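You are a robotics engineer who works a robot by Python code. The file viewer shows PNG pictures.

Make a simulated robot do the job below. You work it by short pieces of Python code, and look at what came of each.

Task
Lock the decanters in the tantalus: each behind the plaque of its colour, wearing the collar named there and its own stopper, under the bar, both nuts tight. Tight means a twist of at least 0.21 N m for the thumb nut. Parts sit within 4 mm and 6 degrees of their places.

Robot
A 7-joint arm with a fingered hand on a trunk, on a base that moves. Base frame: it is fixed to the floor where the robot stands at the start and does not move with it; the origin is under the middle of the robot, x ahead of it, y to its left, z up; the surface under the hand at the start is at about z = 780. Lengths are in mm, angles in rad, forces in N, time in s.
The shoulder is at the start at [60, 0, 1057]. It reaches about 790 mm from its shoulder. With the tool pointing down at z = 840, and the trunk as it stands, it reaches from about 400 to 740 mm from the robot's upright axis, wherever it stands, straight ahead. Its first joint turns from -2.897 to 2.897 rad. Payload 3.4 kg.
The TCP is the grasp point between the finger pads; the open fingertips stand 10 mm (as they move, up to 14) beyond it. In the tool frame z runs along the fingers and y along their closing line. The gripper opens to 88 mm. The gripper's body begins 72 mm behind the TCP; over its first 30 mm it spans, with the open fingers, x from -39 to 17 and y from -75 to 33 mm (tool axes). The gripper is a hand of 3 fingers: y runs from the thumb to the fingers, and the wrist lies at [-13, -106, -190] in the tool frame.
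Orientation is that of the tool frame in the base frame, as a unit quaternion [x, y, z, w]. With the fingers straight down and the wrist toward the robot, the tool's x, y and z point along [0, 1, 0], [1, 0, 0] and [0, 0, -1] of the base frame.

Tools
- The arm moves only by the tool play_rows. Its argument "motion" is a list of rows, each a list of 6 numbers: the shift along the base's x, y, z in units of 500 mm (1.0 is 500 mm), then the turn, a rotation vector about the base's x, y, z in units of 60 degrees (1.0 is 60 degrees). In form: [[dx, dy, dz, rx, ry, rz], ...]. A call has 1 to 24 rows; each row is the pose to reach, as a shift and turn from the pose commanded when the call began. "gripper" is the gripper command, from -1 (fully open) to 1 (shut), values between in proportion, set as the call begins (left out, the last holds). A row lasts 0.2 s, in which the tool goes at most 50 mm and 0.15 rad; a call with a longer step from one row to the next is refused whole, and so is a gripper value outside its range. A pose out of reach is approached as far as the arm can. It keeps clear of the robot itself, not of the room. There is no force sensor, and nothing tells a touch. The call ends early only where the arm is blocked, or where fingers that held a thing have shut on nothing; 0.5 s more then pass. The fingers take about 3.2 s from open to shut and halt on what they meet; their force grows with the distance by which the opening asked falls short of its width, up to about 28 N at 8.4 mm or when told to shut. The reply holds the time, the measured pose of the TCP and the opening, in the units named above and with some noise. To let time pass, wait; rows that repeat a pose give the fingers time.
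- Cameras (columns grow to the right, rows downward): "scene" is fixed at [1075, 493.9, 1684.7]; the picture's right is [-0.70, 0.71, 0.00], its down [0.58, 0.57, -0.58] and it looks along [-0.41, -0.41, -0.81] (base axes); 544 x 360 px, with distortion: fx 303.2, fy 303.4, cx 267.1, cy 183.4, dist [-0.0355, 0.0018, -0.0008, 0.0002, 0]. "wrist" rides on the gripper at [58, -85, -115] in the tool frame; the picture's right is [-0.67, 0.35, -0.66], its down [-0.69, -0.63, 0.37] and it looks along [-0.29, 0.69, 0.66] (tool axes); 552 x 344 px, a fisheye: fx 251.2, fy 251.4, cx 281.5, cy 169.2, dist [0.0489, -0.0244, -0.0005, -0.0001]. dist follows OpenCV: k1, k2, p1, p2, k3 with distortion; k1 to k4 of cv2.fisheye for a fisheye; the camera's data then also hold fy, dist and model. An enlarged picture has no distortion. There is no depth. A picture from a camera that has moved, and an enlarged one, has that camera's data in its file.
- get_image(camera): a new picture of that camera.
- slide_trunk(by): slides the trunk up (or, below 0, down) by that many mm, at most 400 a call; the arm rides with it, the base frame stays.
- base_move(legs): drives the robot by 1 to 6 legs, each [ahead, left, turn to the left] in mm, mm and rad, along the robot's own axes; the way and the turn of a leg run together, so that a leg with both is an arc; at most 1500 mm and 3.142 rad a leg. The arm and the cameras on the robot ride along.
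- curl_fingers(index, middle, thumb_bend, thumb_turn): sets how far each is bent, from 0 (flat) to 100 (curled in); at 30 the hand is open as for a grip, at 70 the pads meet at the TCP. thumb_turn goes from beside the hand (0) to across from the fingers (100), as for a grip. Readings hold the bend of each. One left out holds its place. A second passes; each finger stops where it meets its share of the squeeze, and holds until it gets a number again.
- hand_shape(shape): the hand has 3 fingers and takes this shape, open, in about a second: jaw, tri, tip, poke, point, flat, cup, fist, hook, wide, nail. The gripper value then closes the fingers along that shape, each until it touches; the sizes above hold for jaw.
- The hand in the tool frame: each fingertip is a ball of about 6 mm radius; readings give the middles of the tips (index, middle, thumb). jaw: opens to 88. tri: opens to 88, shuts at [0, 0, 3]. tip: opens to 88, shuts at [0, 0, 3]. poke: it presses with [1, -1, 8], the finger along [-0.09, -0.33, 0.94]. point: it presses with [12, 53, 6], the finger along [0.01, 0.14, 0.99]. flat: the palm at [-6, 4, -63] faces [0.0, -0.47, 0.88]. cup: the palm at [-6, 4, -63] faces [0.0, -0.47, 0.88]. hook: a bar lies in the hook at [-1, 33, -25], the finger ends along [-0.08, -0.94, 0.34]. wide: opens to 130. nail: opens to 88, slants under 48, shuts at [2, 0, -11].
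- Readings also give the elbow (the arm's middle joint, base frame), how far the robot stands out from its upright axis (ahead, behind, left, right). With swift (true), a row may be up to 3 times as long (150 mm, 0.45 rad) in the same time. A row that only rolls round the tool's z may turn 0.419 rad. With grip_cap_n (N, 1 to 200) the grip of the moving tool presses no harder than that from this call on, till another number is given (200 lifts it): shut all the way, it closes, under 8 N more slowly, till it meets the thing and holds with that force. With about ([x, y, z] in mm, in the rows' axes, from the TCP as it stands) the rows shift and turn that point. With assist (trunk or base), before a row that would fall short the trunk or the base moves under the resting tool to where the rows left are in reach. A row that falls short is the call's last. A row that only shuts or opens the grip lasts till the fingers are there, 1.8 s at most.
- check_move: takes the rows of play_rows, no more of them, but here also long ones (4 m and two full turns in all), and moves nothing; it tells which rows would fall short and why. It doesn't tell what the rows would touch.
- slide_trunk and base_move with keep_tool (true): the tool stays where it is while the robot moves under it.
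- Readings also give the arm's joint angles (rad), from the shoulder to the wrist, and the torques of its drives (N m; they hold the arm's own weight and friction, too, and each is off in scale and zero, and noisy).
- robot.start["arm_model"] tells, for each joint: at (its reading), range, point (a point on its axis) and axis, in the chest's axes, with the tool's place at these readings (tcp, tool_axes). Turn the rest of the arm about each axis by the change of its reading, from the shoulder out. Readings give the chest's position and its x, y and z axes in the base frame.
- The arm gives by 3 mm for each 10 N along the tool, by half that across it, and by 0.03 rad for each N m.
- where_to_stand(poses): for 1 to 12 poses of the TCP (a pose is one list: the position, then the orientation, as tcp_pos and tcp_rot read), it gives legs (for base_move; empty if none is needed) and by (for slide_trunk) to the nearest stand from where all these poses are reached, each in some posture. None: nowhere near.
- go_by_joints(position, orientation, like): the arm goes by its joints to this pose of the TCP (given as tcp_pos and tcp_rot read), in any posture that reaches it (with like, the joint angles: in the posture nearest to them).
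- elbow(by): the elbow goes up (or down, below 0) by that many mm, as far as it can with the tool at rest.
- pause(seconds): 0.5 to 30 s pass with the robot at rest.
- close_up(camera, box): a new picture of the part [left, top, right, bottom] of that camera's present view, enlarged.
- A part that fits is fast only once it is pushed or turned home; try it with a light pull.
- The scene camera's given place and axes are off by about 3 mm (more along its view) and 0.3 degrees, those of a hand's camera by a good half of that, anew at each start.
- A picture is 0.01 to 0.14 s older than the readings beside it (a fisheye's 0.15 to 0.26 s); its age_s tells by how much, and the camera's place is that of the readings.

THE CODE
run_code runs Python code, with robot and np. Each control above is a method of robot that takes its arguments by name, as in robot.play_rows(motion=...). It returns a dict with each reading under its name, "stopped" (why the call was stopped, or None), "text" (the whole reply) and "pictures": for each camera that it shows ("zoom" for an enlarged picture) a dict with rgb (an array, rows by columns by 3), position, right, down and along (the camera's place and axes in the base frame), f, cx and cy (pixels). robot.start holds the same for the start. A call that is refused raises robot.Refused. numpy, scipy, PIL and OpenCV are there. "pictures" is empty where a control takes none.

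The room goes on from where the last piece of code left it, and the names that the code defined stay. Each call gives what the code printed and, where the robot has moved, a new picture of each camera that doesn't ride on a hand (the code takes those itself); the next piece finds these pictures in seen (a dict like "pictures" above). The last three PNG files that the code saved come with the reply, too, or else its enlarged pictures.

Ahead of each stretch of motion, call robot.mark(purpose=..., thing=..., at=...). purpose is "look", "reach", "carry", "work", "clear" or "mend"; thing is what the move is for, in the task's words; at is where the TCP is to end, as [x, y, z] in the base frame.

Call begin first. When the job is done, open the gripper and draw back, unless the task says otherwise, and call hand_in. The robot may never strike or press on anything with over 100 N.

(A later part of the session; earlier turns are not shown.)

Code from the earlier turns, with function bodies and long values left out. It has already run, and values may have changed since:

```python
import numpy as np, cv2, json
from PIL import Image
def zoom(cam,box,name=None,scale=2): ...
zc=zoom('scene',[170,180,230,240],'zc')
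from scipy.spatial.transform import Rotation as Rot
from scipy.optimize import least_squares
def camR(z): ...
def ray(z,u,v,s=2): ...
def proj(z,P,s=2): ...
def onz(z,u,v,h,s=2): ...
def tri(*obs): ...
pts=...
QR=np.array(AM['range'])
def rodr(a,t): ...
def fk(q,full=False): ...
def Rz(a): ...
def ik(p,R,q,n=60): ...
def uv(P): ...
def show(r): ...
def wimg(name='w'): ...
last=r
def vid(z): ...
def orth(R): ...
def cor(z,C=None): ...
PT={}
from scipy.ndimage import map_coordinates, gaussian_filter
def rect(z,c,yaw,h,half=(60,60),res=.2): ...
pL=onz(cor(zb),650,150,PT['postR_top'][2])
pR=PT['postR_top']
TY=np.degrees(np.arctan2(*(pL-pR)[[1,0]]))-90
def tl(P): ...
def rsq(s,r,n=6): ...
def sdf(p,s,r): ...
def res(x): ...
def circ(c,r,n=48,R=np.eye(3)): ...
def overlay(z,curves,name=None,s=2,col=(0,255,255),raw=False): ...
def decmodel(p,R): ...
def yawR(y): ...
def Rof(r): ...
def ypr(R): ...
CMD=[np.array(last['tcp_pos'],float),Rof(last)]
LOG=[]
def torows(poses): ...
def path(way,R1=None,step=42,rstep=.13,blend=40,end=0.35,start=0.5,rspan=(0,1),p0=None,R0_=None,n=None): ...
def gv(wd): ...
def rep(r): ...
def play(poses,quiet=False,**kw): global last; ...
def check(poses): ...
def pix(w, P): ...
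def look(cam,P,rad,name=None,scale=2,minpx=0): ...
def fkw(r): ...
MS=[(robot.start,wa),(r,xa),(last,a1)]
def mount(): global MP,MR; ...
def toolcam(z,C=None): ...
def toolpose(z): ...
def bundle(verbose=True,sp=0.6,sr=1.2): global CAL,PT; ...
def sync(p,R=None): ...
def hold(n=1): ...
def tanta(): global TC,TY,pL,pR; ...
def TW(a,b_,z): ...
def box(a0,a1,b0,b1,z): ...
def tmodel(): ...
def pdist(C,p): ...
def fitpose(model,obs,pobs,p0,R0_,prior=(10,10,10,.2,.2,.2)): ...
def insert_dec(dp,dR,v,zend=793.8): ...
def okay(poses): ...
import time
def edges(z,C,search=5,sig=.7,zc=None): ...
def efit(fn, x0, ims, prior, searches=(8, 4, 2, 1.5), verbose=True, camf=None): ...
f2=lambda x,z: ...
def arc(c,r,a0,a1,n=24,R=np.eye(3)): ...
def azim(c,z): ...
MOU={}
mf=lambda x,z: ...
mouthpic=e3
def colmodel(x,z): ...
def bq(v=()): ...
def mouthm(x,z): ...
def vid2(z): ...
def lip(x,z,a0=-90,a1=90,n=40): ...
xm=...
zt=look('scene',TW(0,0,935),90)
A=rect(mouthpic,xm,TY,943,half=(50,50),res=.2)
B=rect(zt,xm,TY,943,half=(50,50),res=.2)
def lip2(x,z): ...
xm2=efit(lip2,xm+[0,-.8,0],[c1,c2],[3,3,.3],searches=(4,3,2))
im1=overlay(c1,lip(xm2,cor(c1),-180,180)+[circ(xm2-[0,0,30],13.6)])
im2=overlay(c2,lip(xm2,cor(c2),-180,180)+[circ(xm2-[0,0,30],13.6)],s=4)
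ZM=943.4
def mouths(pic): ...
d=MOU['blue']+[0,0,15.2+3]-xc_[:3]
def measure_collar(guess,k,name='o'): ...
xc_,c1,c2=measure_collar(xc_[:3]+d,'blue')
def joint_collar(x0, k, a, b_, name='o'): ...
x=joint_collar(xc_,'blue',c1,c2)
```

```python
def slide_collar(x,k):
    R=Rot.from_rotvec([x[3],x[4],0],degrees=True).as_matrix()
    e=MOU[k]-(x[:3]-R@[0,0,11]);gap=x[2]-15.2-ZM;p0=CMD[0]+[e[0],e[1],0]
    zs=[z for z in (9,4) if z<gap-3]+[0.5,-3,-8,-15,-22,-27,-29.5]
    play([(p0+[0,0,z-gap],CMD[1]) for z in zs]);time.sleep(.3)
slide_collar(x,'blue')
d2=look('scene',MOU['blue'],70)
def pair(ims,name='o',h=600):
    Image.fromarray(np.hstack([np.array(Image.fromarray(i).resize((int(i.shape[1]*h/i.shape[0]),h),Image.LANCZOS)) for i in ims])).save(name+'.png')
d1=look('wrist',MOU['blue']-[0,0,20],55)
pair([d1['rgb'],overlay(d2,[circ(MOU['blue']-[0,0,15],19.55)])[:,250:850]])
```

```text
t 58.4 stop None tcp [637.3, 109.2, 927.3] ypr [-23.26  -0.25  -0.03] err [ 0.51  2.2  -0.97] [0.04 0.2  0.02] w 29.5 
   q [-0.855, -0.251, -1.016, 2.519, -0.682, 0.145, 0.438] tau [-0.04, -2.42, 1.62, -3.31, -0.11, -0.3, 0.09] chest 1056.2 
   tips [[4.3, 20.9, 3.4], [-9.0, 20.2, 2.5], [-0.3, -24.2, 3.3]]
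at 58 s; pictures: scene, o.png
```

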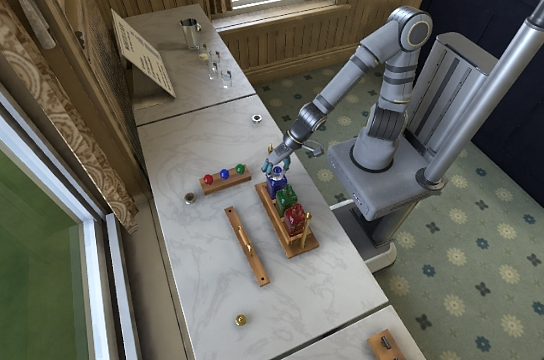

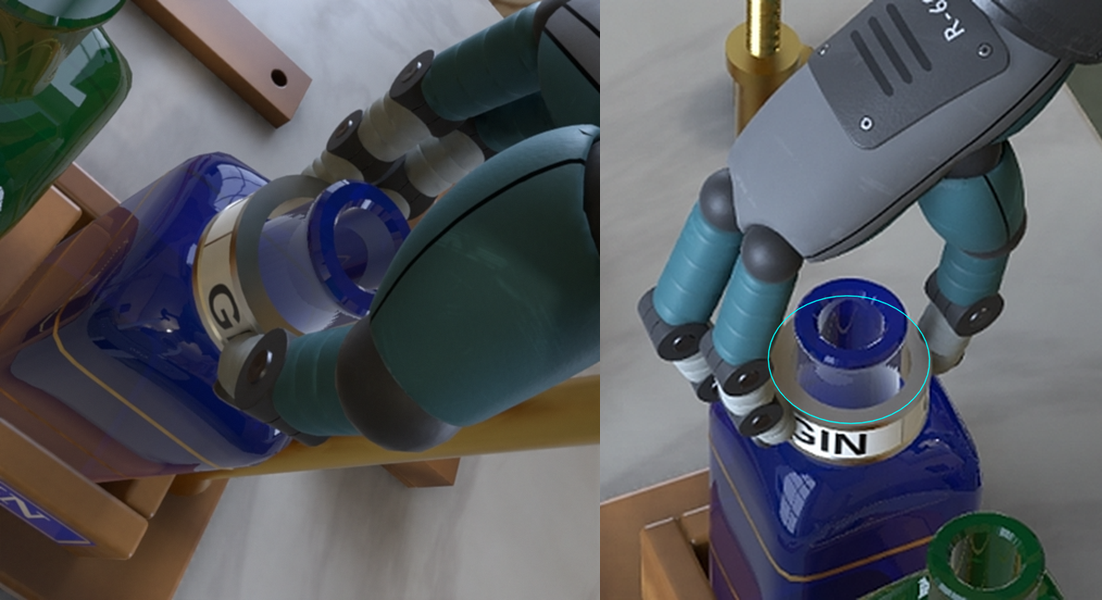

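```python
robot.mark(purpose='clear',thing='GIN collar',at=(CMD[0]+[0,0,100]).tolist())
play(hold(2),gripper=gv(56))
CH=np.mean([l[2]['chest position'] for l in LOG],0);CR=orth(np.mean([np.array(l[2]['chest axes']).T for l in LOG],0))
def segd(A,B,P):
    t=np.clip((P-A)@(B-A)/((B-A)@(B-A)),0,1);return np.linalg.norm(A+t*(B-A)-P)
def sim(poses,q=None,every=3):
    q=np.array(last['joint angles']) if q is None else q
    for i,(p,R) in enumerate(poses):
        q,e=ik(CR.T@(p-CH),CR.T@R,q,30);_,_,ps,_=fk(q,True);ps=ps@CR.T+CH
        if i%every==0 or i==len(poses)-1: print(i,tl(p).round(),ypr(R)[0].round(),q,round(e,3),'elbow',tl(ps[3]).round(),'forearm-post',[round(segd(ps[4],ps[5],X)) for X in(pR,pL)],'hand',[round(segd(ps[6],p+R@[-11,0,-80],X)) for X in(pR,pL)],'cam',[round(segd(X,X-[0,0,200],p+R@MP)) for X in(pR,pL)])
    return q
cS=np.array([852.6,-106.2,794.5]);Rc=yawR(TY-35);gp=cS+[0,0,-3]+Rc@[1.2,0.8,0]
P=path([np.r_[CMD[0][:2],1040],TW(265,-160,1010),gp+[0,0,110],gp+[0,0,45]],Rc,rspan=(.25,.85),blend=[45,90,40])
sim(P+[(gp,Rc)]);check(P+[(gp,Rc)])
```

```text
t 60.0 stop None tcp [637.2, 109.2, 927.3] ypr [-23.41  -0.29  -0.19] err [ 0.41  2.2  -0.97] [ 0.01  0.04 -0.14] w 56.2 
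   q [-0.855, -0.251, -1.016, 2.519, -0.682, 0.145, 0.438] tau [-0.21, -2.01, 1.61, -3.56, -0.05, -0.35, 0.06] chest 1056.2 
   tips [[4.6, 33.8, 3.2], [-8.6, 33.4, 2.7], [-0.1, -34.9, 3.1]]
0 [  1. -74. 948.] -23.0 [-0.8  -0.34 -0.93  2.5  -0.69  0.25  0.43] 0.0 elbow [-366. -109. 1309.] forearm-post [176, 275] hand [51, 217] cam [153, 179]
3 [  37.  -86. 1036.] -23.0 [-0.91 -0.43 -0.95  2.21 -0.54  0.58  0.26] 0.0 elbow [-372. -130. 1302.] forearm-post [233, 325] hand [122, 255] cam [184, 220]
6 [ 150. -123. 1023.] -36.0 [-1.93 -0.51 -1.87  1.76 -0.92  0.7   0.66] 0.001 elbow [-258. -156. 1279.] forearm-post [213, 322] hand [171, 306] cam [176, 236]
9 [ 257. -161.  990.] -49.0 [-2.34 -1.08 -1.86  1.15 -1.48  1.07  0.87] 0.0 elbow [-151. -184. 1172.] forearm-post [184, 339] hand [228, 357] cam [237, 306]
12 [ 285. -184.  878.] -58.0 [-2.48 -1.31 -1.99  0.97 -1.67  0.99  1.05] 0.0 elbow [-117. -171. 1110.] forearm-post [106, 311] hand [227, 366] cam [252, 331]
15 [ 285. -184.  792.] -58.0 [-2.53 -1.45 -2.11  0.92 -1.75  0.86  1.14] 0.001 elbow [-107. -164. 1071.] forearm-post [58, 298] hand [240, 374] cam [252, 331]
every row is in reach
fingertips at the last pose, as now bent (base frame): [[877.0, -132.0, 787.0], [865.0, -139.0, 787.0], [836.0, -76.0, 787.0]]
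at 60 s; pictures: scene
```

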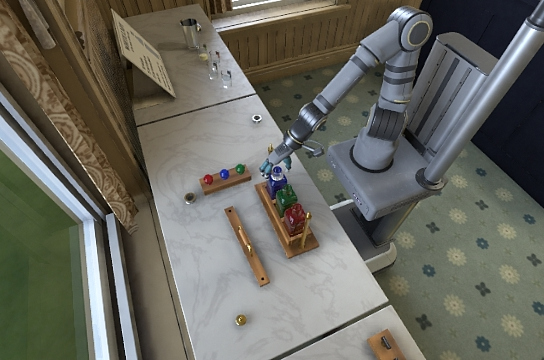

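```python
def sweep(p,R,dz=0):
    ch=CH+[0,0,dz];out=[]
    pl=CR.T@(p-ch);Rl=CR.T@R
    for q3 in (-1.2,-.8,-.4,0,.4,.8,1.2):
        def res(q):
            P,Q=fk(np.r_[q[:2],q3,q[2:]]);return np.r_[(P-pl)/300,Rot.from_matrix(Q@Rl.T).as_rotvec()]
        i=[0,1,3,4,5,6];best=None
        for q5 in(0,-1,1):
            s=least_squares(res,[-np.arctan2(pl[1],pl[0]),1,1.1,q5,.5,-q5],bounds=(QR[i,0],QR[i,1]))
            if s.cost<1e-7:best=s;break
        if best is None: out.append(None);continue
        q=np.r_[s.x[:2],q3,s.x[2:]];_,_,ps,_=fk(q,True);ps=ps@CR.T+ch
        out.append((q,round(min(segd(ps[4],ps[5],X-[0,0,h]) for X in(pR,pL) for h in(0,20,50))),tl(ps[3])))
    return out
for dz in (0,55):
  for dy in (-60,-45,-30,0,20):
    R=yawR(TY+dy);o=sweep(cS-[0,0,3],R,dz)
    print(dz,dy,[None if a is None else (a[1],round(a[2][1]),round(a[2][2])) for a in o])
za_=look('scene',CH+[130,-60,170],260,'arm')
_,_,ps,ax=fk(np.array(last['joint angles']),True);ps=ps@CR.T+CH;ax=ax@CR.T
def ringR(a): return Rot.align_vectors([a],[[0,0,1]])[0].as_matrix()
overlay(za_,[ps]+[circ(ps[4]+t*(ps[5]-ps[4]),40,R=ringR(ax[4])) for t in(0,.3,.6)],'arm');
```

```text
0 -60 [(110, -20, 1040), (105, -31, 1057), (96, -48, 1069), (83, -68, 1073), (67, -87, 1069), (49, -104, 1057), (28, -115, 1040)]
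0 -45 [(111, 3, 1051), (107, -17, 1082), (98, -46, 1101), (88, -78, 1107), (75, -109, 1101), (59, -137, 1082), (44, -156, 1052)]
0 -30 [(99, 5, 1056), (96, -19, 1093), (91, -53, 1115), (84, -89, 1122), (76, -125, 1115), (68, -158, 1093), (60, -180, 1057)]
0 0 [(67, -30, 1054), (71, -51, 1087), (75, -82, 1107), (80, -115, 1114), (83, -148, 1107), (86, -176, 1087), (88, -196, 1054)]
0 20 [(35, -83, 1040), (47, -95, 1058), (60, -111, 1070), (70, -130, 1074), (79, -149, 1070), (85, -165, 1058), (88, -174, 1040)]
55 -60 [None, None, None, None, None, None, None]
55 -45 [(106, -13, 1072), (106, -29, 1097), (102, -52, 1112), (94, -78, 1118), (82, -105, 1113), (66, -127, 1097), (47, -140, 1072)]
55 -30 [(97, -9, 1077), (98, -28, 1108), (97, -58, 1128), (92, -91, 1135), (84, -123, 1128), (73, -151, 1109), (61, -167, 1077)]
55 0 [(65, -44, 1074), (75, -62, 1102), (82, -88, 1120), (87, -117, 1126), (89, -145, 1120), (88, -168, 1102), (84, -182, 1075)]
55 20 [None, None, None, None, None, None, None]
at 60 s; pictures: arm.png
```

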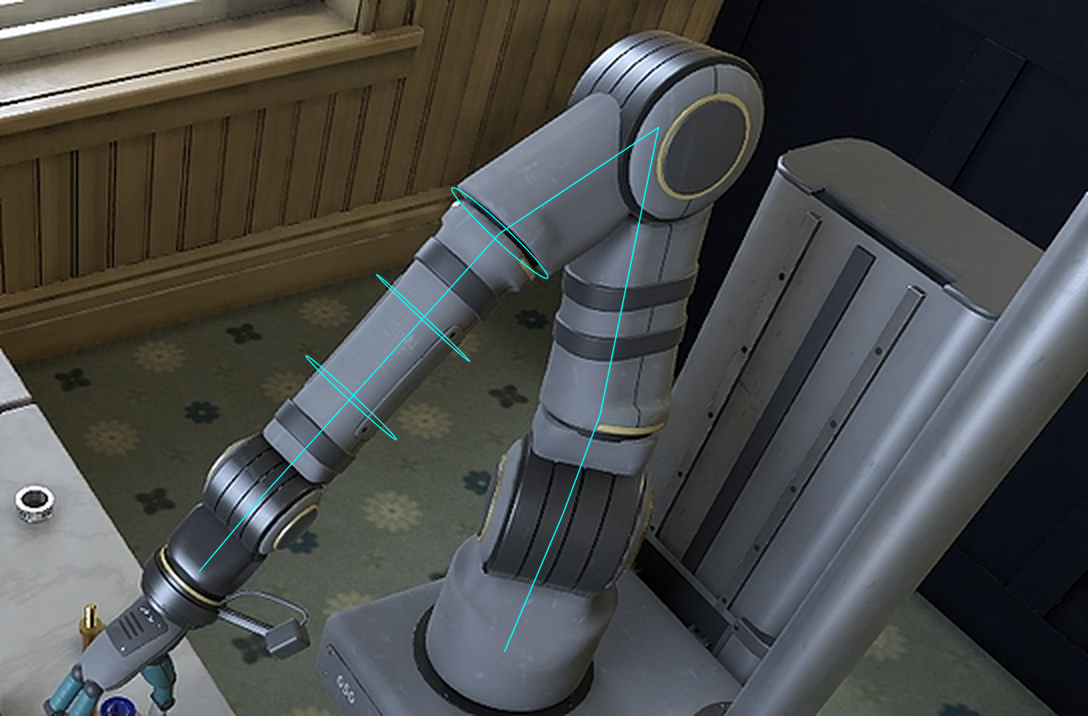

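```python
Rc=yawR(TY-30);gp=cS+[0,0,-3]+Rc@[1.2,0.8,0]
P=path([np.r_[CMD[0][:2],1040],TW(265,-160,1010),gp+[0,0,110],gp+[0,0,45]],Rc,rspan=(.25,.85),blend=[45,90,40])
okay(P+[(gp,Rc)])
robot.mark(purpose='reach',thing='SHERRY collar',at=gp.tolist())
play(P,gripper=gv(56));time.sleep(.3)
sim([(CMD[0],Rc),(gp,Rc)])
e1=look('wrist',gp+[0,0,15],80,'e1');MS.append((last,e1))
mouthpic=look('scene',TW(0,0,935),90,'e3')
print(proj(cor(e1),cS))
```

```text
t 64.3 stop None tcp [854.5, -105.7, 835.1] ypr [-53.17   0.33   0.11] err [ 0.46  0.42 -1.4 ] [0.33 0.11 0.13] w 56.8 
   q [-2.527, -1.285, -2.234, 0.981, -1.489, 0.789, 0.997] tau [0.02, 13.15, 4.25, -2.32, -0.32, -0.23, 0.11] chest 1057.5 
   tips [[4.6, 33.8, 3.2], [-8.6, 33.4, 2.7], [-0.1, -34.9, 3.1]]
0 [ 285. -184.  836.] -53.0 [-2.47 -1.36 -2.06  0.99 -1.66  0.87  1.01] 0.0 elbow [-116. -175. 1096.] forearm-post [86, 310] hand [228, 370] cam [243, 327]
1 [ 285. -184.  792.] -53.0 [-2.5  -1.44 -2.11  0.95 -1.72  0.8   1.05] 0.001 elbow [-111. -171. 1073.] forearm-post [62, 305] hand [239, 377] cam [243, 327]
[[576.54 482.04]]
at 64 s; pictures: scene, e1.png, e3.png
```

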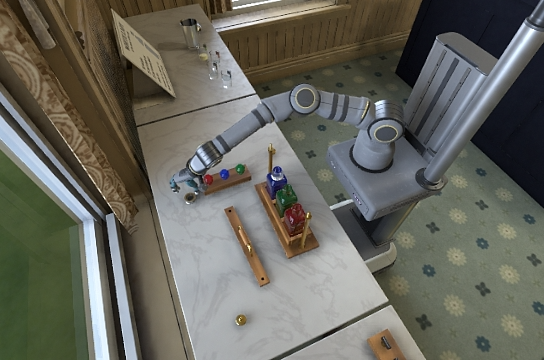

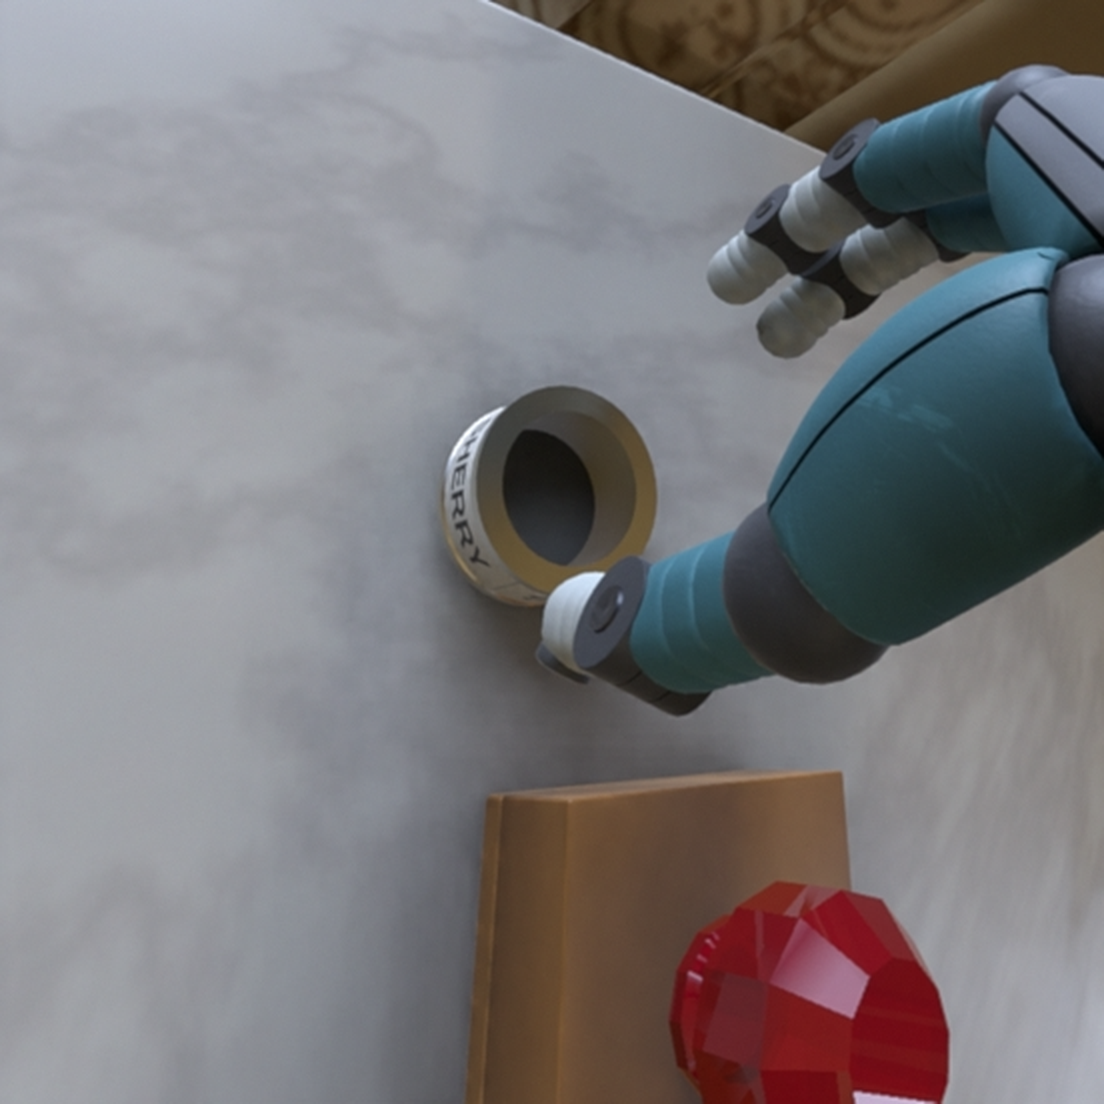

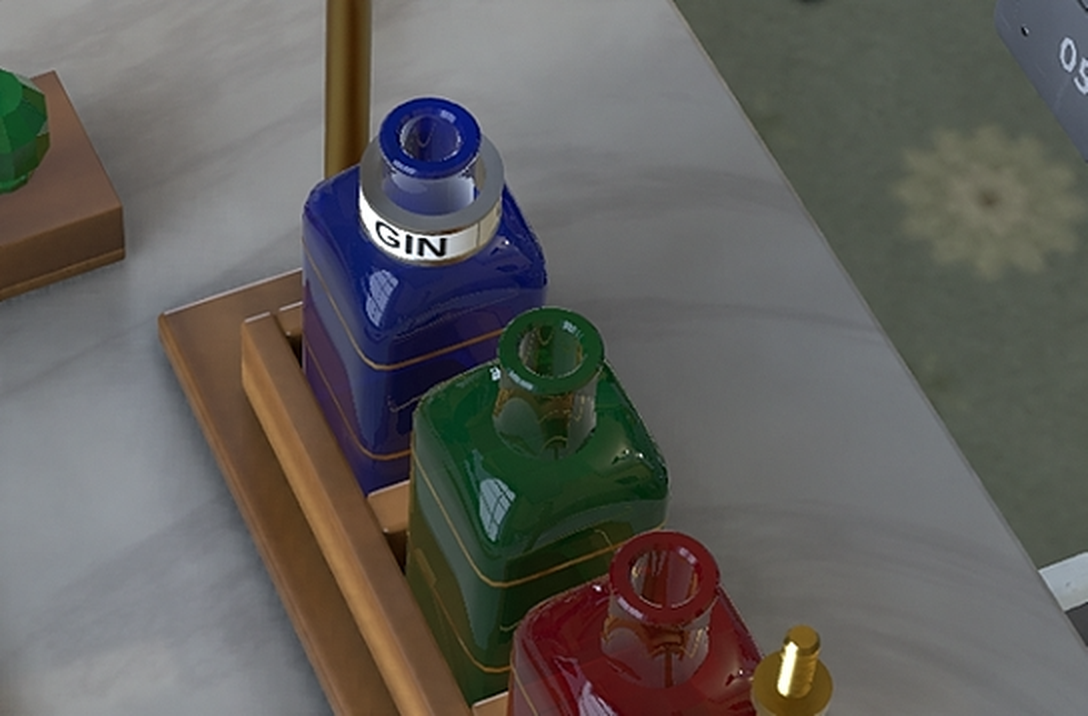

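```python
pts['rack3']+=[(e1,842,771)];pts['rack4']+=[(e1,569,798)]
x=efit(colmodel,onz(cor(e1),569,487,794.5),[e1],[5,5,5],searches=(4,3,2,1.5))
pts['colSherry']+=[(e1,*proj(cor(e1),x)[0])]
bq(['colSherry']);mouths(mouthpic)
x=efit(colmodel,PT['colSherry'],[e1,zc],[5,5,5],searches=(4,3,2,1.5))
p,R=toolpose(e1);print('tool',p-CMD[0],'rel',x-p);sync(p,R)
gp=x+[0,0,-3]+Rc@[1.2,0.8,0]
play(path([gp],Rc,step=14),gripper=gv(50))
play(hold(),gripper=1,grip_cap_n=10)
assert 26<last['width']<42
Rt=yawR(TY)
tgt=MOU['green']+[0,0,12.5+8]+Rt@[0.6,1.1,0]
P=path([CMD[0]+[0,0,190],TW(110,-10,1025),TW(0,0,1020),tgt],Rt,blend=[110,60,35],step=42,rspan=(.3,.85))
print(len(P));okay(P+[(tgt-[0,0,38],Rt)]);sim(P)
robot.mark(purpose='carry',thing='SHERRY collar',at=(tgt-[0,0,38]).tolist())
play(P);time.sleep(.3)
xc_,c1,c2=measure_collar(MOU['green']+[0,0,23.2],'green','o2');MS.append((last,c1))
x=joint_collar(xc_,'green',c1,c2)
```

```text
efit [ 852.1  -104.32  795.65] n 117 inl 0.97
cost 69.31664928251095
S [ 1.15  1.61 -3.75  4.98 -1.58 -2.69] [1.45 0.98 1.59 0.91 1.26 1.02]
M [ 1.36 -0.07  0.07 -0.65 -0.91  0.78] [0.36 0.4  1.11 1.14 1.09 1.08]
colSherry [ 852.58 -105.59  794.6 ] [0.56 0.72 0.95] res [0.66 0.1  0.55 0.38 0.11]

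tantalus [ 665.28  175.48 1004.68] -23.28622510683715 260.68119918950333
efit [635.44 106.48] n 49 inl 0.88
blue [ -0.13 -75.18 943.4 ]
efit [663.95 176.42] n 49 inl 0.86
green [ -1.6    0.33 943.4 ]
efit [694.49 241.38] n 49 inl 0.8
red [  0.77  72.07 943.4 ]
efit [ 852.68 -105.6   794.76] n 239 inl 0.89
tool [ 1.38  0.56 -2.16] rel [ -2.73  -0.04 -39.58]
t 65.7 stop None tcp [854.5, -105.4, 791.9] ypr [-53.17   0.     0.  ] err [0.38 0.13 0.14] [0.   0.   0.13] w 50.0 
   q [-2.55, -1.363, -2.283, 0.953, -1.552, 0.723, 1.058] tau [-0.38, 12.49, 4.4, -2.79, -0.25, -0.22, 0.02] chest 1057.5 
   tips [[5.7, 31.0, 4.3], [-8.6, 30.9, 3.5], [0.3, -30.6, 3.2]]
t 67.1 stop None tcp [854.5, -105.5, 792.0] ypr [-53.17   0.     0.  ] err [0.38 0.03 0.24] [0.   0.   0.13] w 32.2 
   q [-2.55, -1.363, -2.283, 0.953, -1.552, 0.723, 1.058] tau [-0.16, 12.97, 4.24, -2.6, -0.27, -0.22, 0.06] chest 1057.5 
   tips [[6.6, 20.2, 2.9], [-8.7, 21.0, 3.4], [-0.4, -24.0, 1.8]]
16
0 [ 285. -183.  811.] -53.0 [-2.49 -1.4  -2.1   0.97 -1.69  0.83  1.03] 0.0 elbow [-113. -173. 1084.] forearm-post [72, 307] hand [233, 373] cam [243, 327]
3 [ 282. -181.  919.] -53.0 [-2.43 -1.24 -1.94  1.01 -1.6   1.01  0.92] 0.0 elbow [-126. -177. 1129.] forearm-post [133, 325] hand [227, 368] cam [243, 324]
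6 [ 224. -124.  995.] -46.0 [-2.23 -0.99 -1.79  1.41 -1.48  1.06  0.97] 0.0 elbow [-175. -194. 1194.] forearm-post [192, 313] hand [204, 315] cam [219, 260]
9 [ 142.  -42. 1017.] -34.0 [-1.99 -0.73 -1.6   1.84 -1.31  0.94  1.02] 0.0 elbow [-235. -186. 1250.] forearm-post [223, 263] hand [181, 239] cam [216, 176]
12 [  34.   -3. 1022.] -23.0 [-1.4  -0.6  -1.07  2.26 -1.07  0.77  0.91] 0.0 elbow [-330. -177. 1281.] forearm-post [247, 263] hand [155, 177] cam [233, 160]
15 [ -0.   1. 964.] -23.0 [-1.17 -0.46 -0.95  2.49 -1.13  0.52  1.06] 0.0 elbow [-350. -142. 1299.] forearm-post [218, 232] hand [127, 146] cam [220, 134]
t 71.5 stop None tcp [665.8, 174.9, 964.5] ypr [-23.41   0.07   0.32] err [ 0.6  -1.64  0.6 ] [ 0.07  0.32 -0.13] w 31.9 
   q [-1.368, -0.63, -1.094, 2.478, -1.306, 0.681, 1.157] tau [-0.54, 1.27, 3.13, -3.85, -0.28, -0.23, 0.03] chest 1056.3 
   tips [[5.3, 20.6, 2.8], [-10.6, 20.9, 2.5], [-0.4, -24.0, 1.8]]
efit [663.89 174.11 967.42   0.21   0.78] n 217 inl 0.88
collar top - mouth [-0.05 -2.31 24.02]
efit [0.88 0.51 2.08] n 61 inl 0.93
efit [662.79 173.42 965.5    0.22   0.97   1.     0.68   2.03] n 279 inl 0.84
collar top - mouth [-1.16 -3.01 22.1 ]
at 71 s; pictures: scene, o2.png, o.png
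```

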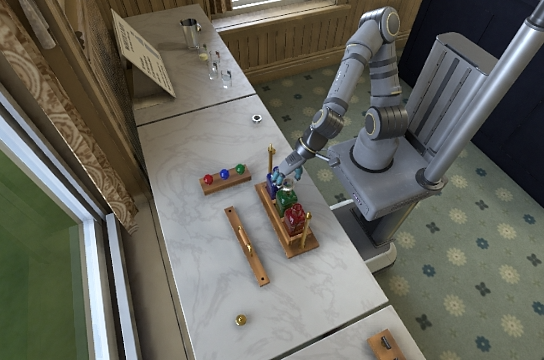

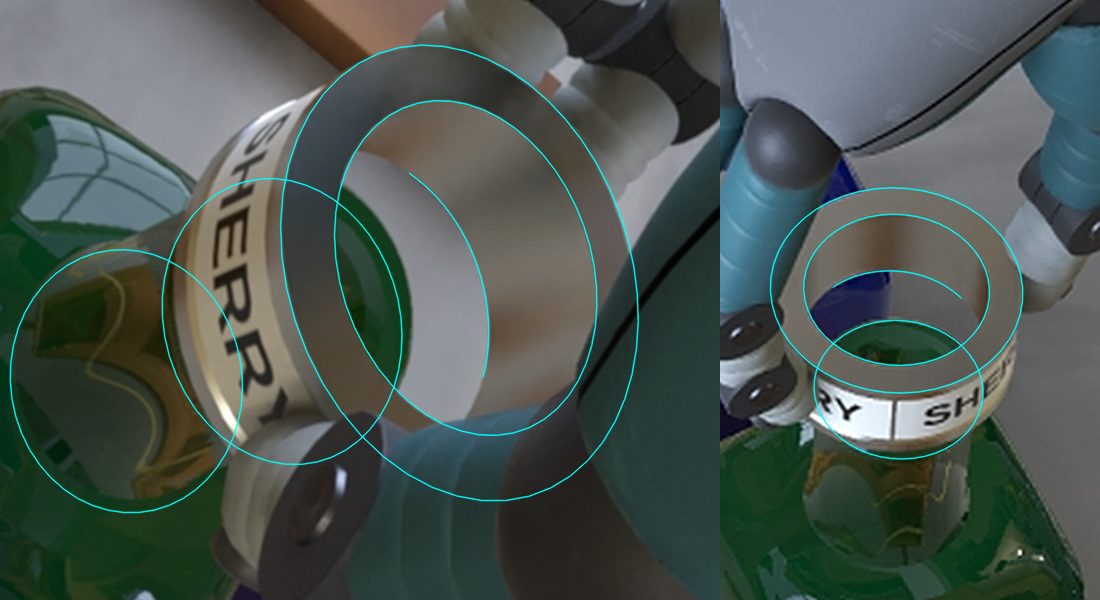

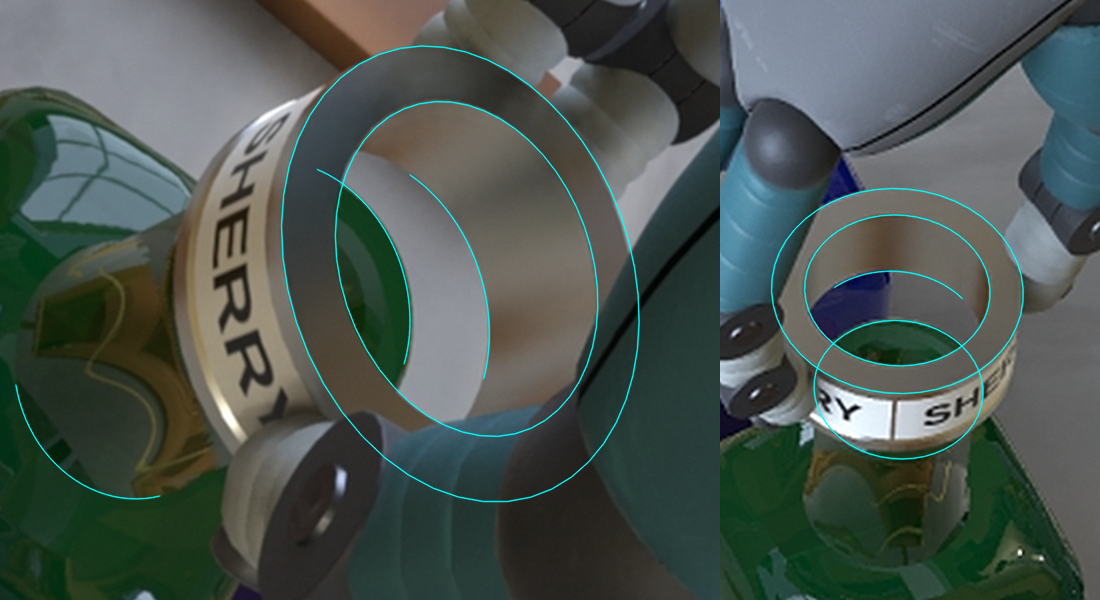

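```python
def center_and_slide(x,k):
    d=MOU[k]+[0,0,15.2+2.5]-x[:3]
    play([(CMD[0]+d,CMD[1])]);time.sleep(.3)
    xc_,c1,c2=measure_collar(x[:3]+d,k,'o');x=joint_collar(xc_,k,c1,c2)
    assert np.linalg.norm((x[:3]-MOU[k])[:2])<1.5
    slide_collar(x,k)
    d2=look('scene',MOU[k],70);d1=look('wrist',MOU[k]-[0,0,20],55)
    pair([d1['rgb'],overlay(d2,[circ(MOU[k]-[0,0,15],19.55)])[:,250:850]],'o2')
sync(CMD[0]+[-.6,-2,-1])
center_and_slide(x,'green')
```

```text
t 72.0 stop None tcp [666.9, 177.7, 961.3] ypr [-23.26   0.03   0.16] err [1.15 0.15 2.8 ] [0.03 0.16 0.03] w 31.9 
   q [-1.379, -0.607, -1.1, 2.484, -1.316, 0.663, 1.183] tau [-0.48, 1.16, 3.17, -3.32, -0.34, -0.23, 0.1] chest 1056.3 
   tips [[5.3, 20.6, 2.8], [-10.6, 20.9, 2.5], [-0.4, -24.0, 1.8]]
efit [662.99 175.79 960.59   0.06   1.01] n 154 inl 0.78
collar top - mouth [-0.96 -0.63 17.19]
efit [1.01 2.29 1.36] n 65 inl 0.88
efit [661.93 174.96 958.7    0.19   1.24   1.     2.38   1.45] n 219 inl 0.85
collar top - mouth [-2.02 -1.46 15.3 ]
Traceback (most recent call last):
  File "code48", line 11, in <module>
    center_and_slide(x,'green')
    ~~~~~~~~~~~~~~~~^^^^^^^^^^^
  File "code48", line 6, in center_and_slide
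    assert np.linalg.norm((x[:3]-MOU[k])[:2])<1.5
           ^^^^^^^^^^^^^^^^^^^^^^^^^^^^^^^^^^^^^^
AssertionError
at 72 s; pictures: scene, o.png
```

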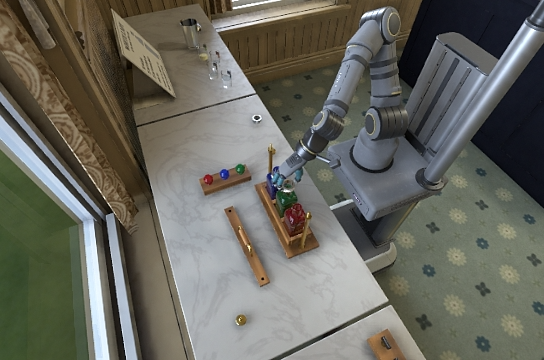

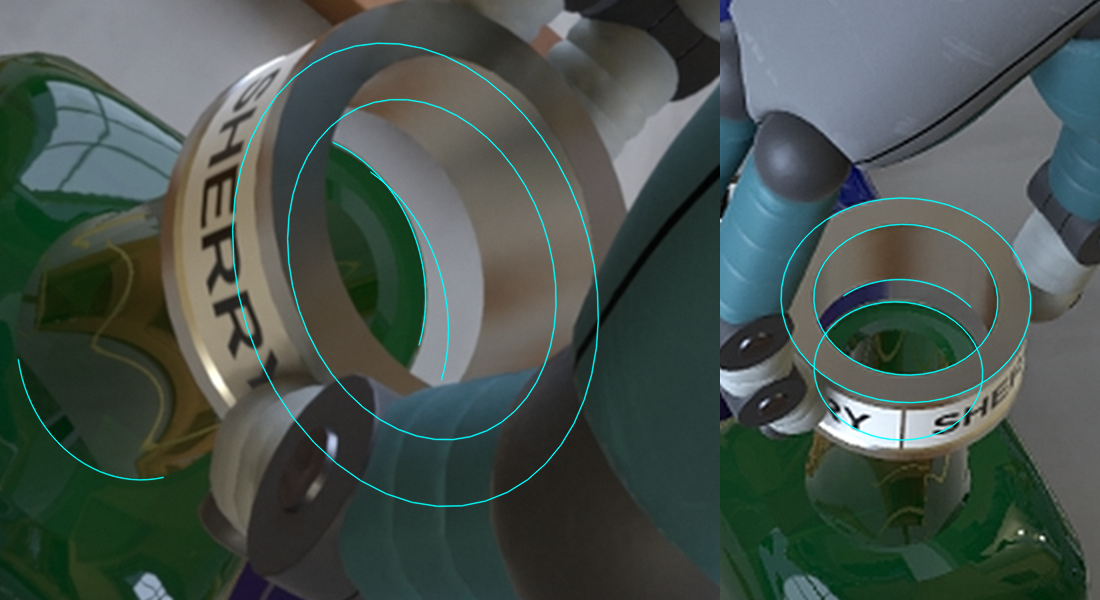

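```python
p,R=toolpose(c1);INT=R.T@(x[:3]+x[5:]-p);print(INT)
def joint_collar(k,a,b_,name='o'):
    global INT
    def stat(d,z):
        m=MOU[k]+d;az=azim(m,z);return [arc(m-[0,0,.7],13.38,az-35,az+45,40),arc(m-[0,0,30.3],13.6,az+170,az+260,25)]
    d=efit(stat,np.zeros(3),[a],[.5,.5,.5],searches=(14,8,4,2))
    def fn(x,z):
        if vid2(z)=='S': return colmodel(x[:5],z)
        return colmodel(np.r_[x[:3]+x[5:],x[3:5]],z)+stat(x[5:],z)
    p,R=toolpose(a)
    xw=efit(colmodel,np.r_[p+R@INT,0,0],[a],[1,1,1,3,3],searches=(12,8,4,2))
    xs=efit(colmodel,xw-np.r_[d,0,0],[b_],[1,1,1,3,3],searches=(6,4,2))
    za=cor(a);za['position']=za['position']-d
    P=tri((za,*proj(cor(a),xw[:3])[0]),(cor(b_),*proj(cor(b_),xs[:3])[0]))[0]
    x=efit(fn,np.r_[P,xw[3:5],d],[a,b_],[3,3,3,3,3,.7,.7,.7],searches=(6,4,2,1.5))
    INT=R.T@(x[:3]+x[5:]-p)
    im1=overlay(a,fn(x,cor(a)));im2=overlay(b_,fn(x,cor(b_))+[circ(MOU[k]-[0,0,.7],13.38)])
    Image.fromarray(np.hstack([im1[180:820,200:920],im2[60:700,360:740]])).save(name+'.png')
    print('collar top - mouth',x[:3]-MOU[k],'in tool',INT);return x
def mcol(k):
    time.sleep(.3);a=look('wrist',MOU[k]+[0,0,8],45);b_=look('scene',MOU[k]+[0,0,18],55);return joint_collar(k,a,b_)
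x=mcol('green')
```

```text
[-1.86 -1.08 -4.  ]
efit [1.02 2.41 1.5 ] n 65 inl 0.94
efit [666.12 176.67 963.83  -0.34   0.75] n 109 inl 0.84
efit [664.15 176.64 962.61   0.22   1.02] n 114 inl 0.88
efit [665.22 177.49 964.56  -0.15   0.65   0.84  -0.72  -0.6 ] n 261 inl 0.81
collar top - mouth [ 1.27  1.06 21.16] in tool [-2.22 -0.02 -2.63]
at 72 s; pictures: o.png
```

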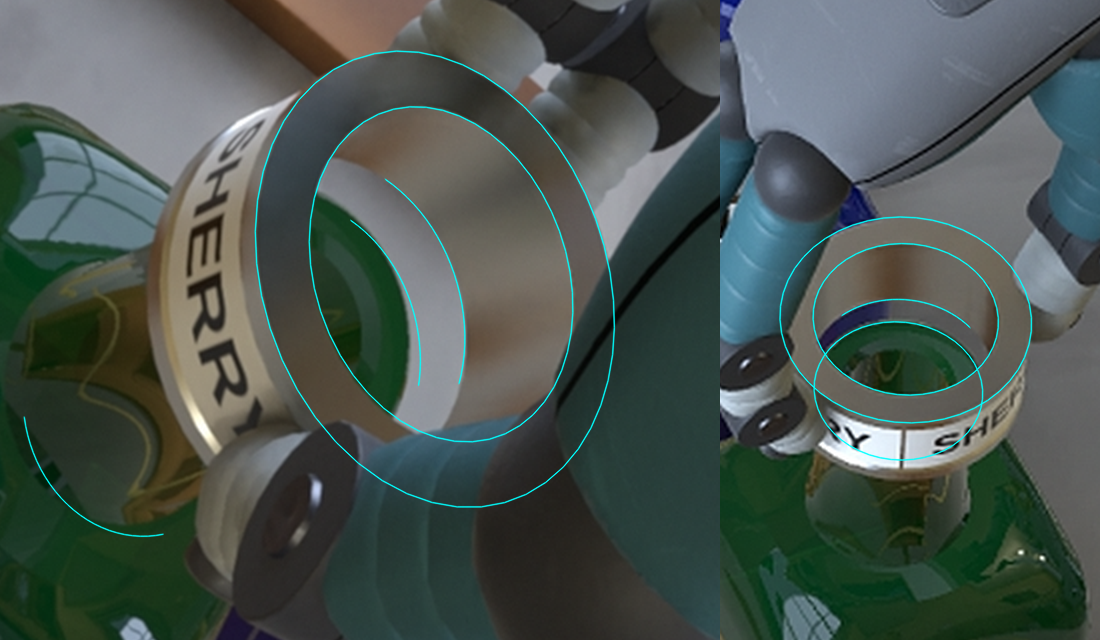

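```python
def settle():
    global last
    last=robot.pause(seconds=0.5);return last
def mcol(k):
    settle();a=look('wrist',MOU[k]+[0,0,8],45);b_=look('scene',MOU[k]+[0,0,18],55);return joint_collar(k,a,b_)
x=mcol('green');rep(last)
```

```text
efit [0.01 1.26 3.4 ] n 64 inl 0.89
efit [665.83 177.01 963.39  -0.37   0.91] n 102 inl 0.85
efit [665.73 175.89 960.19  -0.17  -1.17] n 71 inl 0.38
efit [665.66 175.85 960.17  -0.27   0.71   0.     1.3    3.43] n 235 inl 0.77
collar top - mouth [ 1.71 -0.57 16.77] in tool [-2.28  0.03 -2.53]
t 72.5 stop None tcp [666.5, 178.2, 961.1] ypr [-23.41   0.03   0.16] err [0.75 0.65 2.6 ] [ 0.03  0.16 -0.13] w 31.9 
   q [-1.377, -0.607, -1.098, 2.485, -1.316, 0.663, 1.187] tau [-0.08, 0.73, 3.33, -3.44, -0.28, -0.14, 0.08] chest 1056.3 
   tips [[5.3, 20.6, 2.8], [-10.6, 20.9, 2.5], [-0.4, -24.0, 1.8]]
at 73 s; pictures: scene, o.png
```

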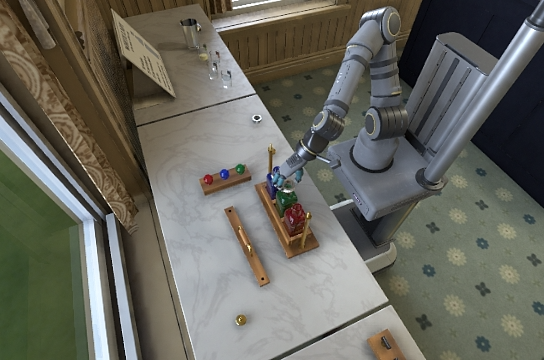

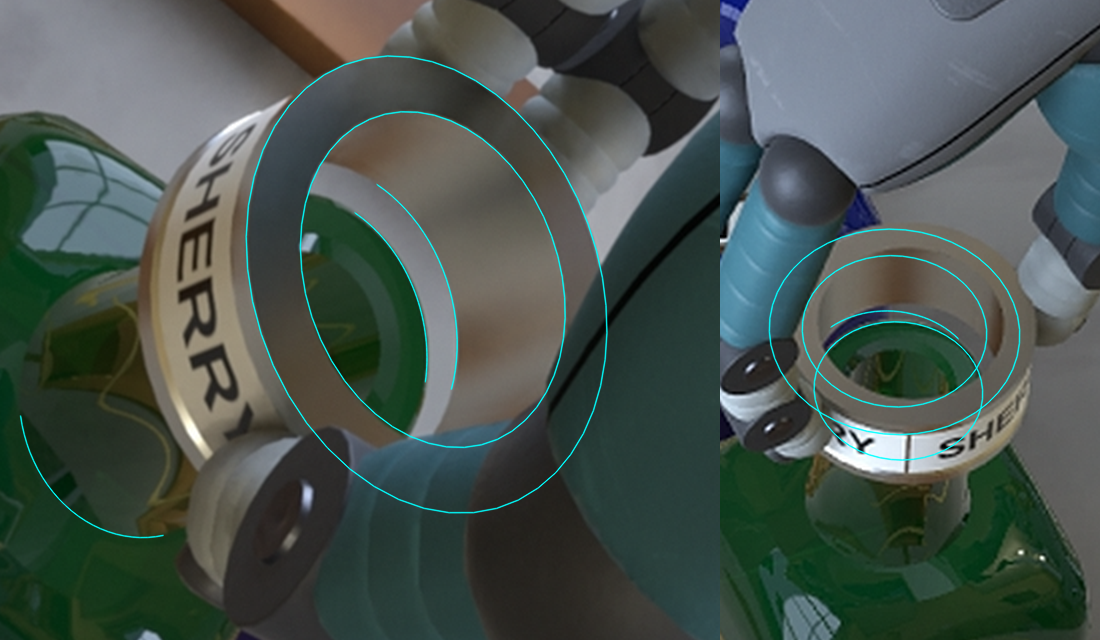

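```python
def coarse(z,curves,rng=20,zc=None):
    zc=cor(z) if zc is None else zc
    g=gaussian_filter(np.sqrt(z['rgb'].astype(float))*16,(1,1,0));gy,gx=np.gradient(g,axis=(0,1))
    ms=[proj(zc,C,1) for C in curves];ns=[]
    for m in ms:
        t=np.gradient(m,axis=0);t/=np.linalg.norm(t,axis=1)[:,None];ns.append(np.stack([t[:,1],-t[:,0]],1))
    m=np.vstack(ms);n=np.vstack(ns);s=np.arange(-rng,rng+1);DX,DY=np.meshgrid(s,s)
    H,W=g.shape[:2];X=np.clip(np.round(m[:,0]+DX.reshape(-1,1)).astype(int),0,W-1);Y=np.clip(np.round(m[:,1]+DY.reshape(-1,1)).astype(int),0,H-1)
    gn=np.linalg.norm(gx[Y,X]*n[None,:,0,None]+gy[Y,X]*n[None,:,1,None],axis=2);gt=np.linalg.norm(gx[Y,X]*n[None,:,1,None]-gy[Y,X]*n[None,:,0,None],axis=2)
    sc=np.tanh(np.maximum(gn-2*gt,0)/6).sum(1);i=sc.argmax();sh=np.array([DX.ravel()[i],DY.ravel()[i]])
    dep=(np.vstack(curves).mean(0)-zc['position'])@zc['along']
    return (zc['right']*sh[0]+zc['down']*sh[1])*dep/z['f']
def joint_collar(k,a,b_,name='o'):
    global INT
    def stat(d,z):
        m=MOU[k]+d;az=azim(m,z);return [arc(m-[0,0,.7],13.38,az-45,az+60,40),arc(m-[0,0,30.3],13.6,az+170,az+260,25)]
    d=efit(stat,coarse(a,stat(np.zeros(3),cor(a))),[a],[.5,.5,.5],searches=(4,3,2))
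    def fn(x,z):
        if vid2(z)=='S': return colmodel(x[:5],z)
        return colmodel(np.r_[x[:3]+x[5:],x[3:5]],z)+stat(x[5:],z)
    p,R=toolpose(a);g=p+R@INT;g=g+coarse(a,colmodel(g,cor(a)))
    xw=efit(colmodel,np.r_[g,0,0],[a],[1,1,1,3,3],searches=(5,3,2))
    g=xw[:3]-d;g=g+coarse(b_,colmodel(g,cor(b_)))
    xs=efit(colmodel,np.r_[g,xw[3:]],[b_],[.3,.3,.3,1,1],searches=(3,2))
    za=cor(a);za['position']=za['position']-d
    P,e=tri((za,*proj(cor(a),xw[:3])[0]),(cor(b_),*proj(cor(b_),xs[:3])[0]));print('tri',P-MOU[k],e)
    x=efit(fn,np.r_[P,xw[3:5],d],[a,b_],[3,3,3,3,3,1.5,1.5,1.5],searches=(6,4,2,1.5))
    INT=R.T@(x[:3]+x[5:]-p)
    im1=overlay(a,fn(x,cor(a)));im2=overlay(b_,fn(x,cor(b_))+[circ(MOU[k]-[0,0,.7],13.38)])
    Image.fromarray(np.hstack([im1[180:820,200:920],im2[60:700,360:740]])).save(name+'.png')
    print('collar top - mouth',x[:3]-MOU[k],'in tool',INT);return x
def mcol(k,wait=True):
    if wait: settle()
    a=look('wrist',MOU[k]+[0,0,8],45);b_=look('scene',MOU[k]+[0,0,18],55);return joint_collar(k,a,b_)
x=mcol('green',False)
```

```text
efit [0.   1.25 3.39] n 65 inl 0.91
efit [665.67 177.15 963.61  -0.24   0.67] n 101 inl 0.91
efit [663.18 177.03 960.94   0.11   0.95] n 118 inl 0.87
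tri [ 0.42  1.55 19.57] [0.05 0.05]
efit [664.41 177.98 963.06   0.12   0.89   0.56  -0.01   1.82] n 280 inl 0.86
collar top - mouth [ 0.46  1.55 19.66] in tool [-1.81 -0.94 -3.8 ]
at 73 s; pictures: o.png
```

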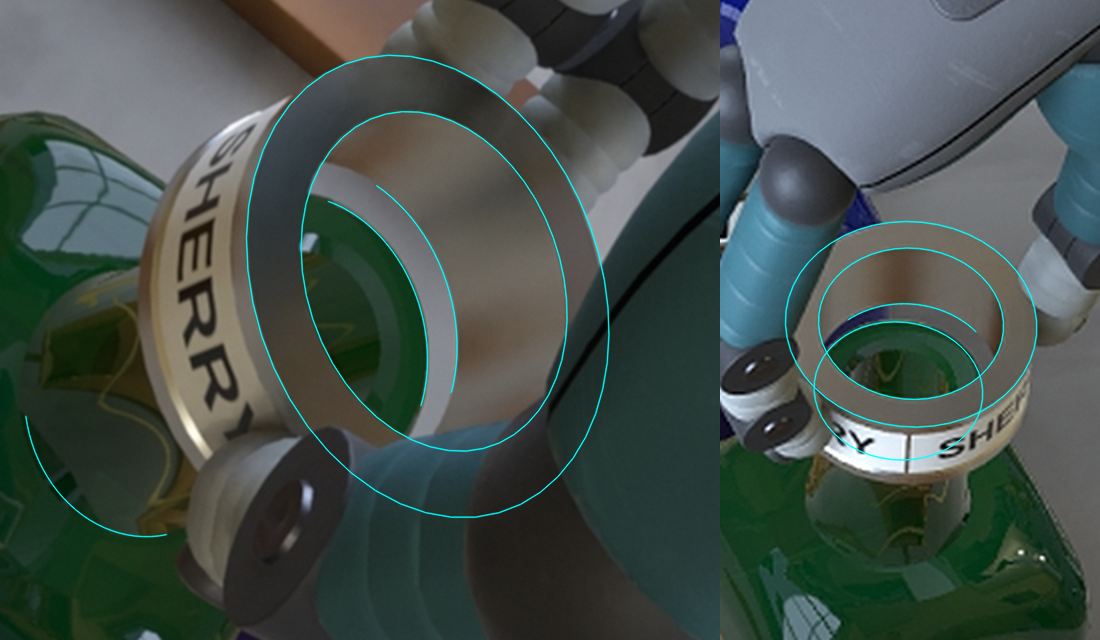

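```python
def slide_collar(x,k):
    R=Rot.from_rotvec([x[3],x[4],0],degrees=True).as_matrix()
    e=MOU[k]-(x[:3]-R@[0,0,11]);gap=x[2]-15.2-ZM;p0=CMD[0]+[e[0],e[1],0]
    zs=[z for z in (9,5,3) if z<gap-1]+[1.2,-2,-7,-15,-22,-27,-29.7]
    play([(p0+[0,0,z-gap],CMD[1]) for z in zs])
    d2=look('scene',MOU[k],70);d1=look('wrist',MOU[k]-[0,0,20],55)
    pair([d1['rgb'],overlay(d2,[circ(MOU[k]-[0,0,15],19.55)])[:,250:850]],'o2',500)
slide_collar(x,'green')
```

```text
t 74.5 stop None tcp [666.2, 177.2, 925.8] ypr [-23.41   0.03   0.16] err [0.74 1.23 1.46] [ 0.03  0.16 -0.13] w 32.4 
   q [-1.44, -0.466, -1.239, 2.527, -1.464, 0.496, 1.363] tau [-0.18, 0.68, 2.49, -2.95, -0.25, -0.14, 0.09] chest 1057.3 
   tips [[5.3, 20.6, 2.8], [-8.9, 20.7, 3.6], [-0.4, -24.0, 1.8]]
at 75 s; pictures: scene, o2.png
```

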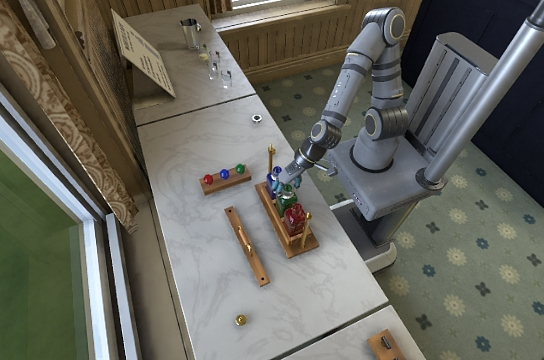

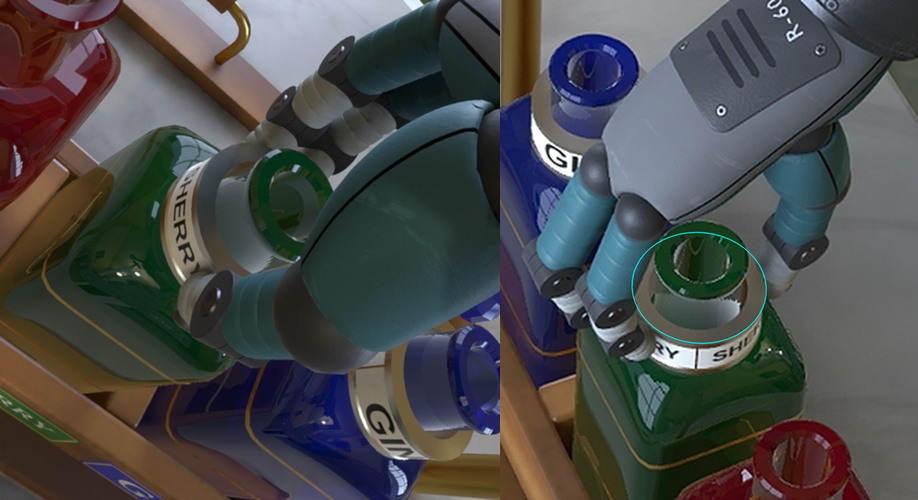

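```python
robot.mark(purpose='clear',thing='SHERRY collar',at=(CMD[0]+[0,0,100]).tolist())
play(hold(2),gripper=gv(56))
sync(CMD[0]+[.5,1,1.2])
cP=PT['colPort'].copy();Rc=yawR(TY-45);gp=cP+[0,0,-3]+Rc@[1.6,0.8,0]
P=path([np.r_[CMD[0][:2],1060],TW(-50,-250,1055),gp+[0,0,150],gp+[0,0,42]],Rc,rspan=(.2,.85),blend=[65,90,60])
sim(P+[(gp,Rc)]);okay(P+[(gp,Rc)])
robot.mark(purpose='reach',thing='PORT collar',at=gp.tolist())
play(P,gripper=gv(56));settle()
e1=look('wrist',gp+[0,0,15],70,'e1',1.3);MS.append((last,e1))
mouthpic=look('scene',TW(0,0,935),90,'e3',1.5)
x=efit(colmodel,cP+coarse(e1,colmodel(cP,cor(e1))),[e1],[1,1,1],searches=(4,3,2,1.5));print(x-cP)
overlay(e1,colmodel(x,cor(e1)),'e1',1.3);mouths(mouthpic)
```

```text
t 76.1 stop None tcp [666.1, 177.1, 925.9] ypr [-23.41   0.03   0.16] err [0.64 1.13 1.56] [ 0.03  0.16 -0.13] w 55.2 
   q [-1.44, -0.468, -1.239, 2.527, -1.466, 0.496, 1.363] tau [-0.24, 0.37, 2.71, -3.33, -0.24, -0.09, 0.06] chest 1057.2 
   tips [[5.1, 33.7, 2.3], [-9.0, 34.2, 2.7], [0.2, -34.6, 2.8]]
0 [  0.   2. 946.] -23.0 [-1.34 -0.51 -1.11  2.51 -1.33  0.54  1.23] 0.0 elbow [-333. -158. 1292.] forearm-post [206, 220] hand [123, 141] cam [215, 124]
3 [  -5.  -24. 1051.] -23.0 [-1.13 -0.73 -0.81  2.33 -0.95  0.87  0.77] 0.0 elbow [-381. -192. 1268.] forearm-post [277, 310] hand [158, 208] cam [247, 208]
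6 [ -29. -144. 1057.] -34.0 [-0.74 -0.79 -0.82  2.32 -0.85  0.86  0.5 ] 0.0 elbow [-445. -173. 1257.] forearm-post [277, 385] hand [138, 316] cam [204, 281]
9 [ -51. -265. 1041.] -47.0 [-0.56 -0.69 -1.05  2.22 -0.77  0.73  0.27] 0.0 elbow [-451. -148. 1269.] forearm-post [292, 456] hand [193, 425] cam [191, 360]
12 [ -67. -377.  991.] -59.0 [-0.8  -0.57 -1.58  2.05 -0.75  0.53  0.2 ] 0.0 elbow [-411. -165. 1277.] forearm-post [309, 515] hand [273, 512] cam [209, 436]
15 [ -79. -471.  917.] -68.0 [-1.1  -0.85 -1.95  1.82 -1.2   0.52  0.49] 0.0 elbow [-401. -237. 1220.] forearm-post [335, 564] hand [335, 582] cam [261, 511]
18 [ -80. -475.  834.] -68.0 [-1.16 -1.07 -2.05  1.8  -1.61  0.47  0.74] 0.0 elbow [-402. -270. 1169.] forearm-post [324, 562] hand [339, 586] cam [264, 515]
19 [ -80. -475.  792.] -68.0 [-1.21 -1.15 -2.14  1.78 -1.8   0.43  0.87] 0.0 elbow [-396. -281. 1146.] forearm-post [324, 562] hand [346, 590] cam [264, 515]
t 80.5 stop None tcp [404.7, -229.0, 833.0] ypr [-68.55   0.16  -0.2 ] err [ 0.58  0.56 -0.63] [ 0.16 -0.2  -0.26] w 55.6 
   q [-1.091, -1.199, -1.929, 1.812, -1.714, 0.602, 0.726] tau [0.09, 8.67, 6.11, -0.93, -0.23, -0.36, 0.11] chest 1056.3 
   tips [[5.1, 33.7, 2.3], [-9.0, 34.2, 2.7], [-0.6, -33.7, 3.5]]
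efit [ 402.83 -229.14  795.01] n 112 inl 0.99
[0.5  0.27 0.38]
efit [635.44 106.49] n 49 inl 0.88
blue [ -0.13 -75.17 943.4 ]
efit [664.03 176.33] n 49 inl 0.94
green [ -1.49   0.28 943.4 ]
efit [694.49 241.33] n 49 inl 0.76
red [  0.8   72.02 943.4 ]
at 81 s; pictures: scene, e3.png, e1.png
```

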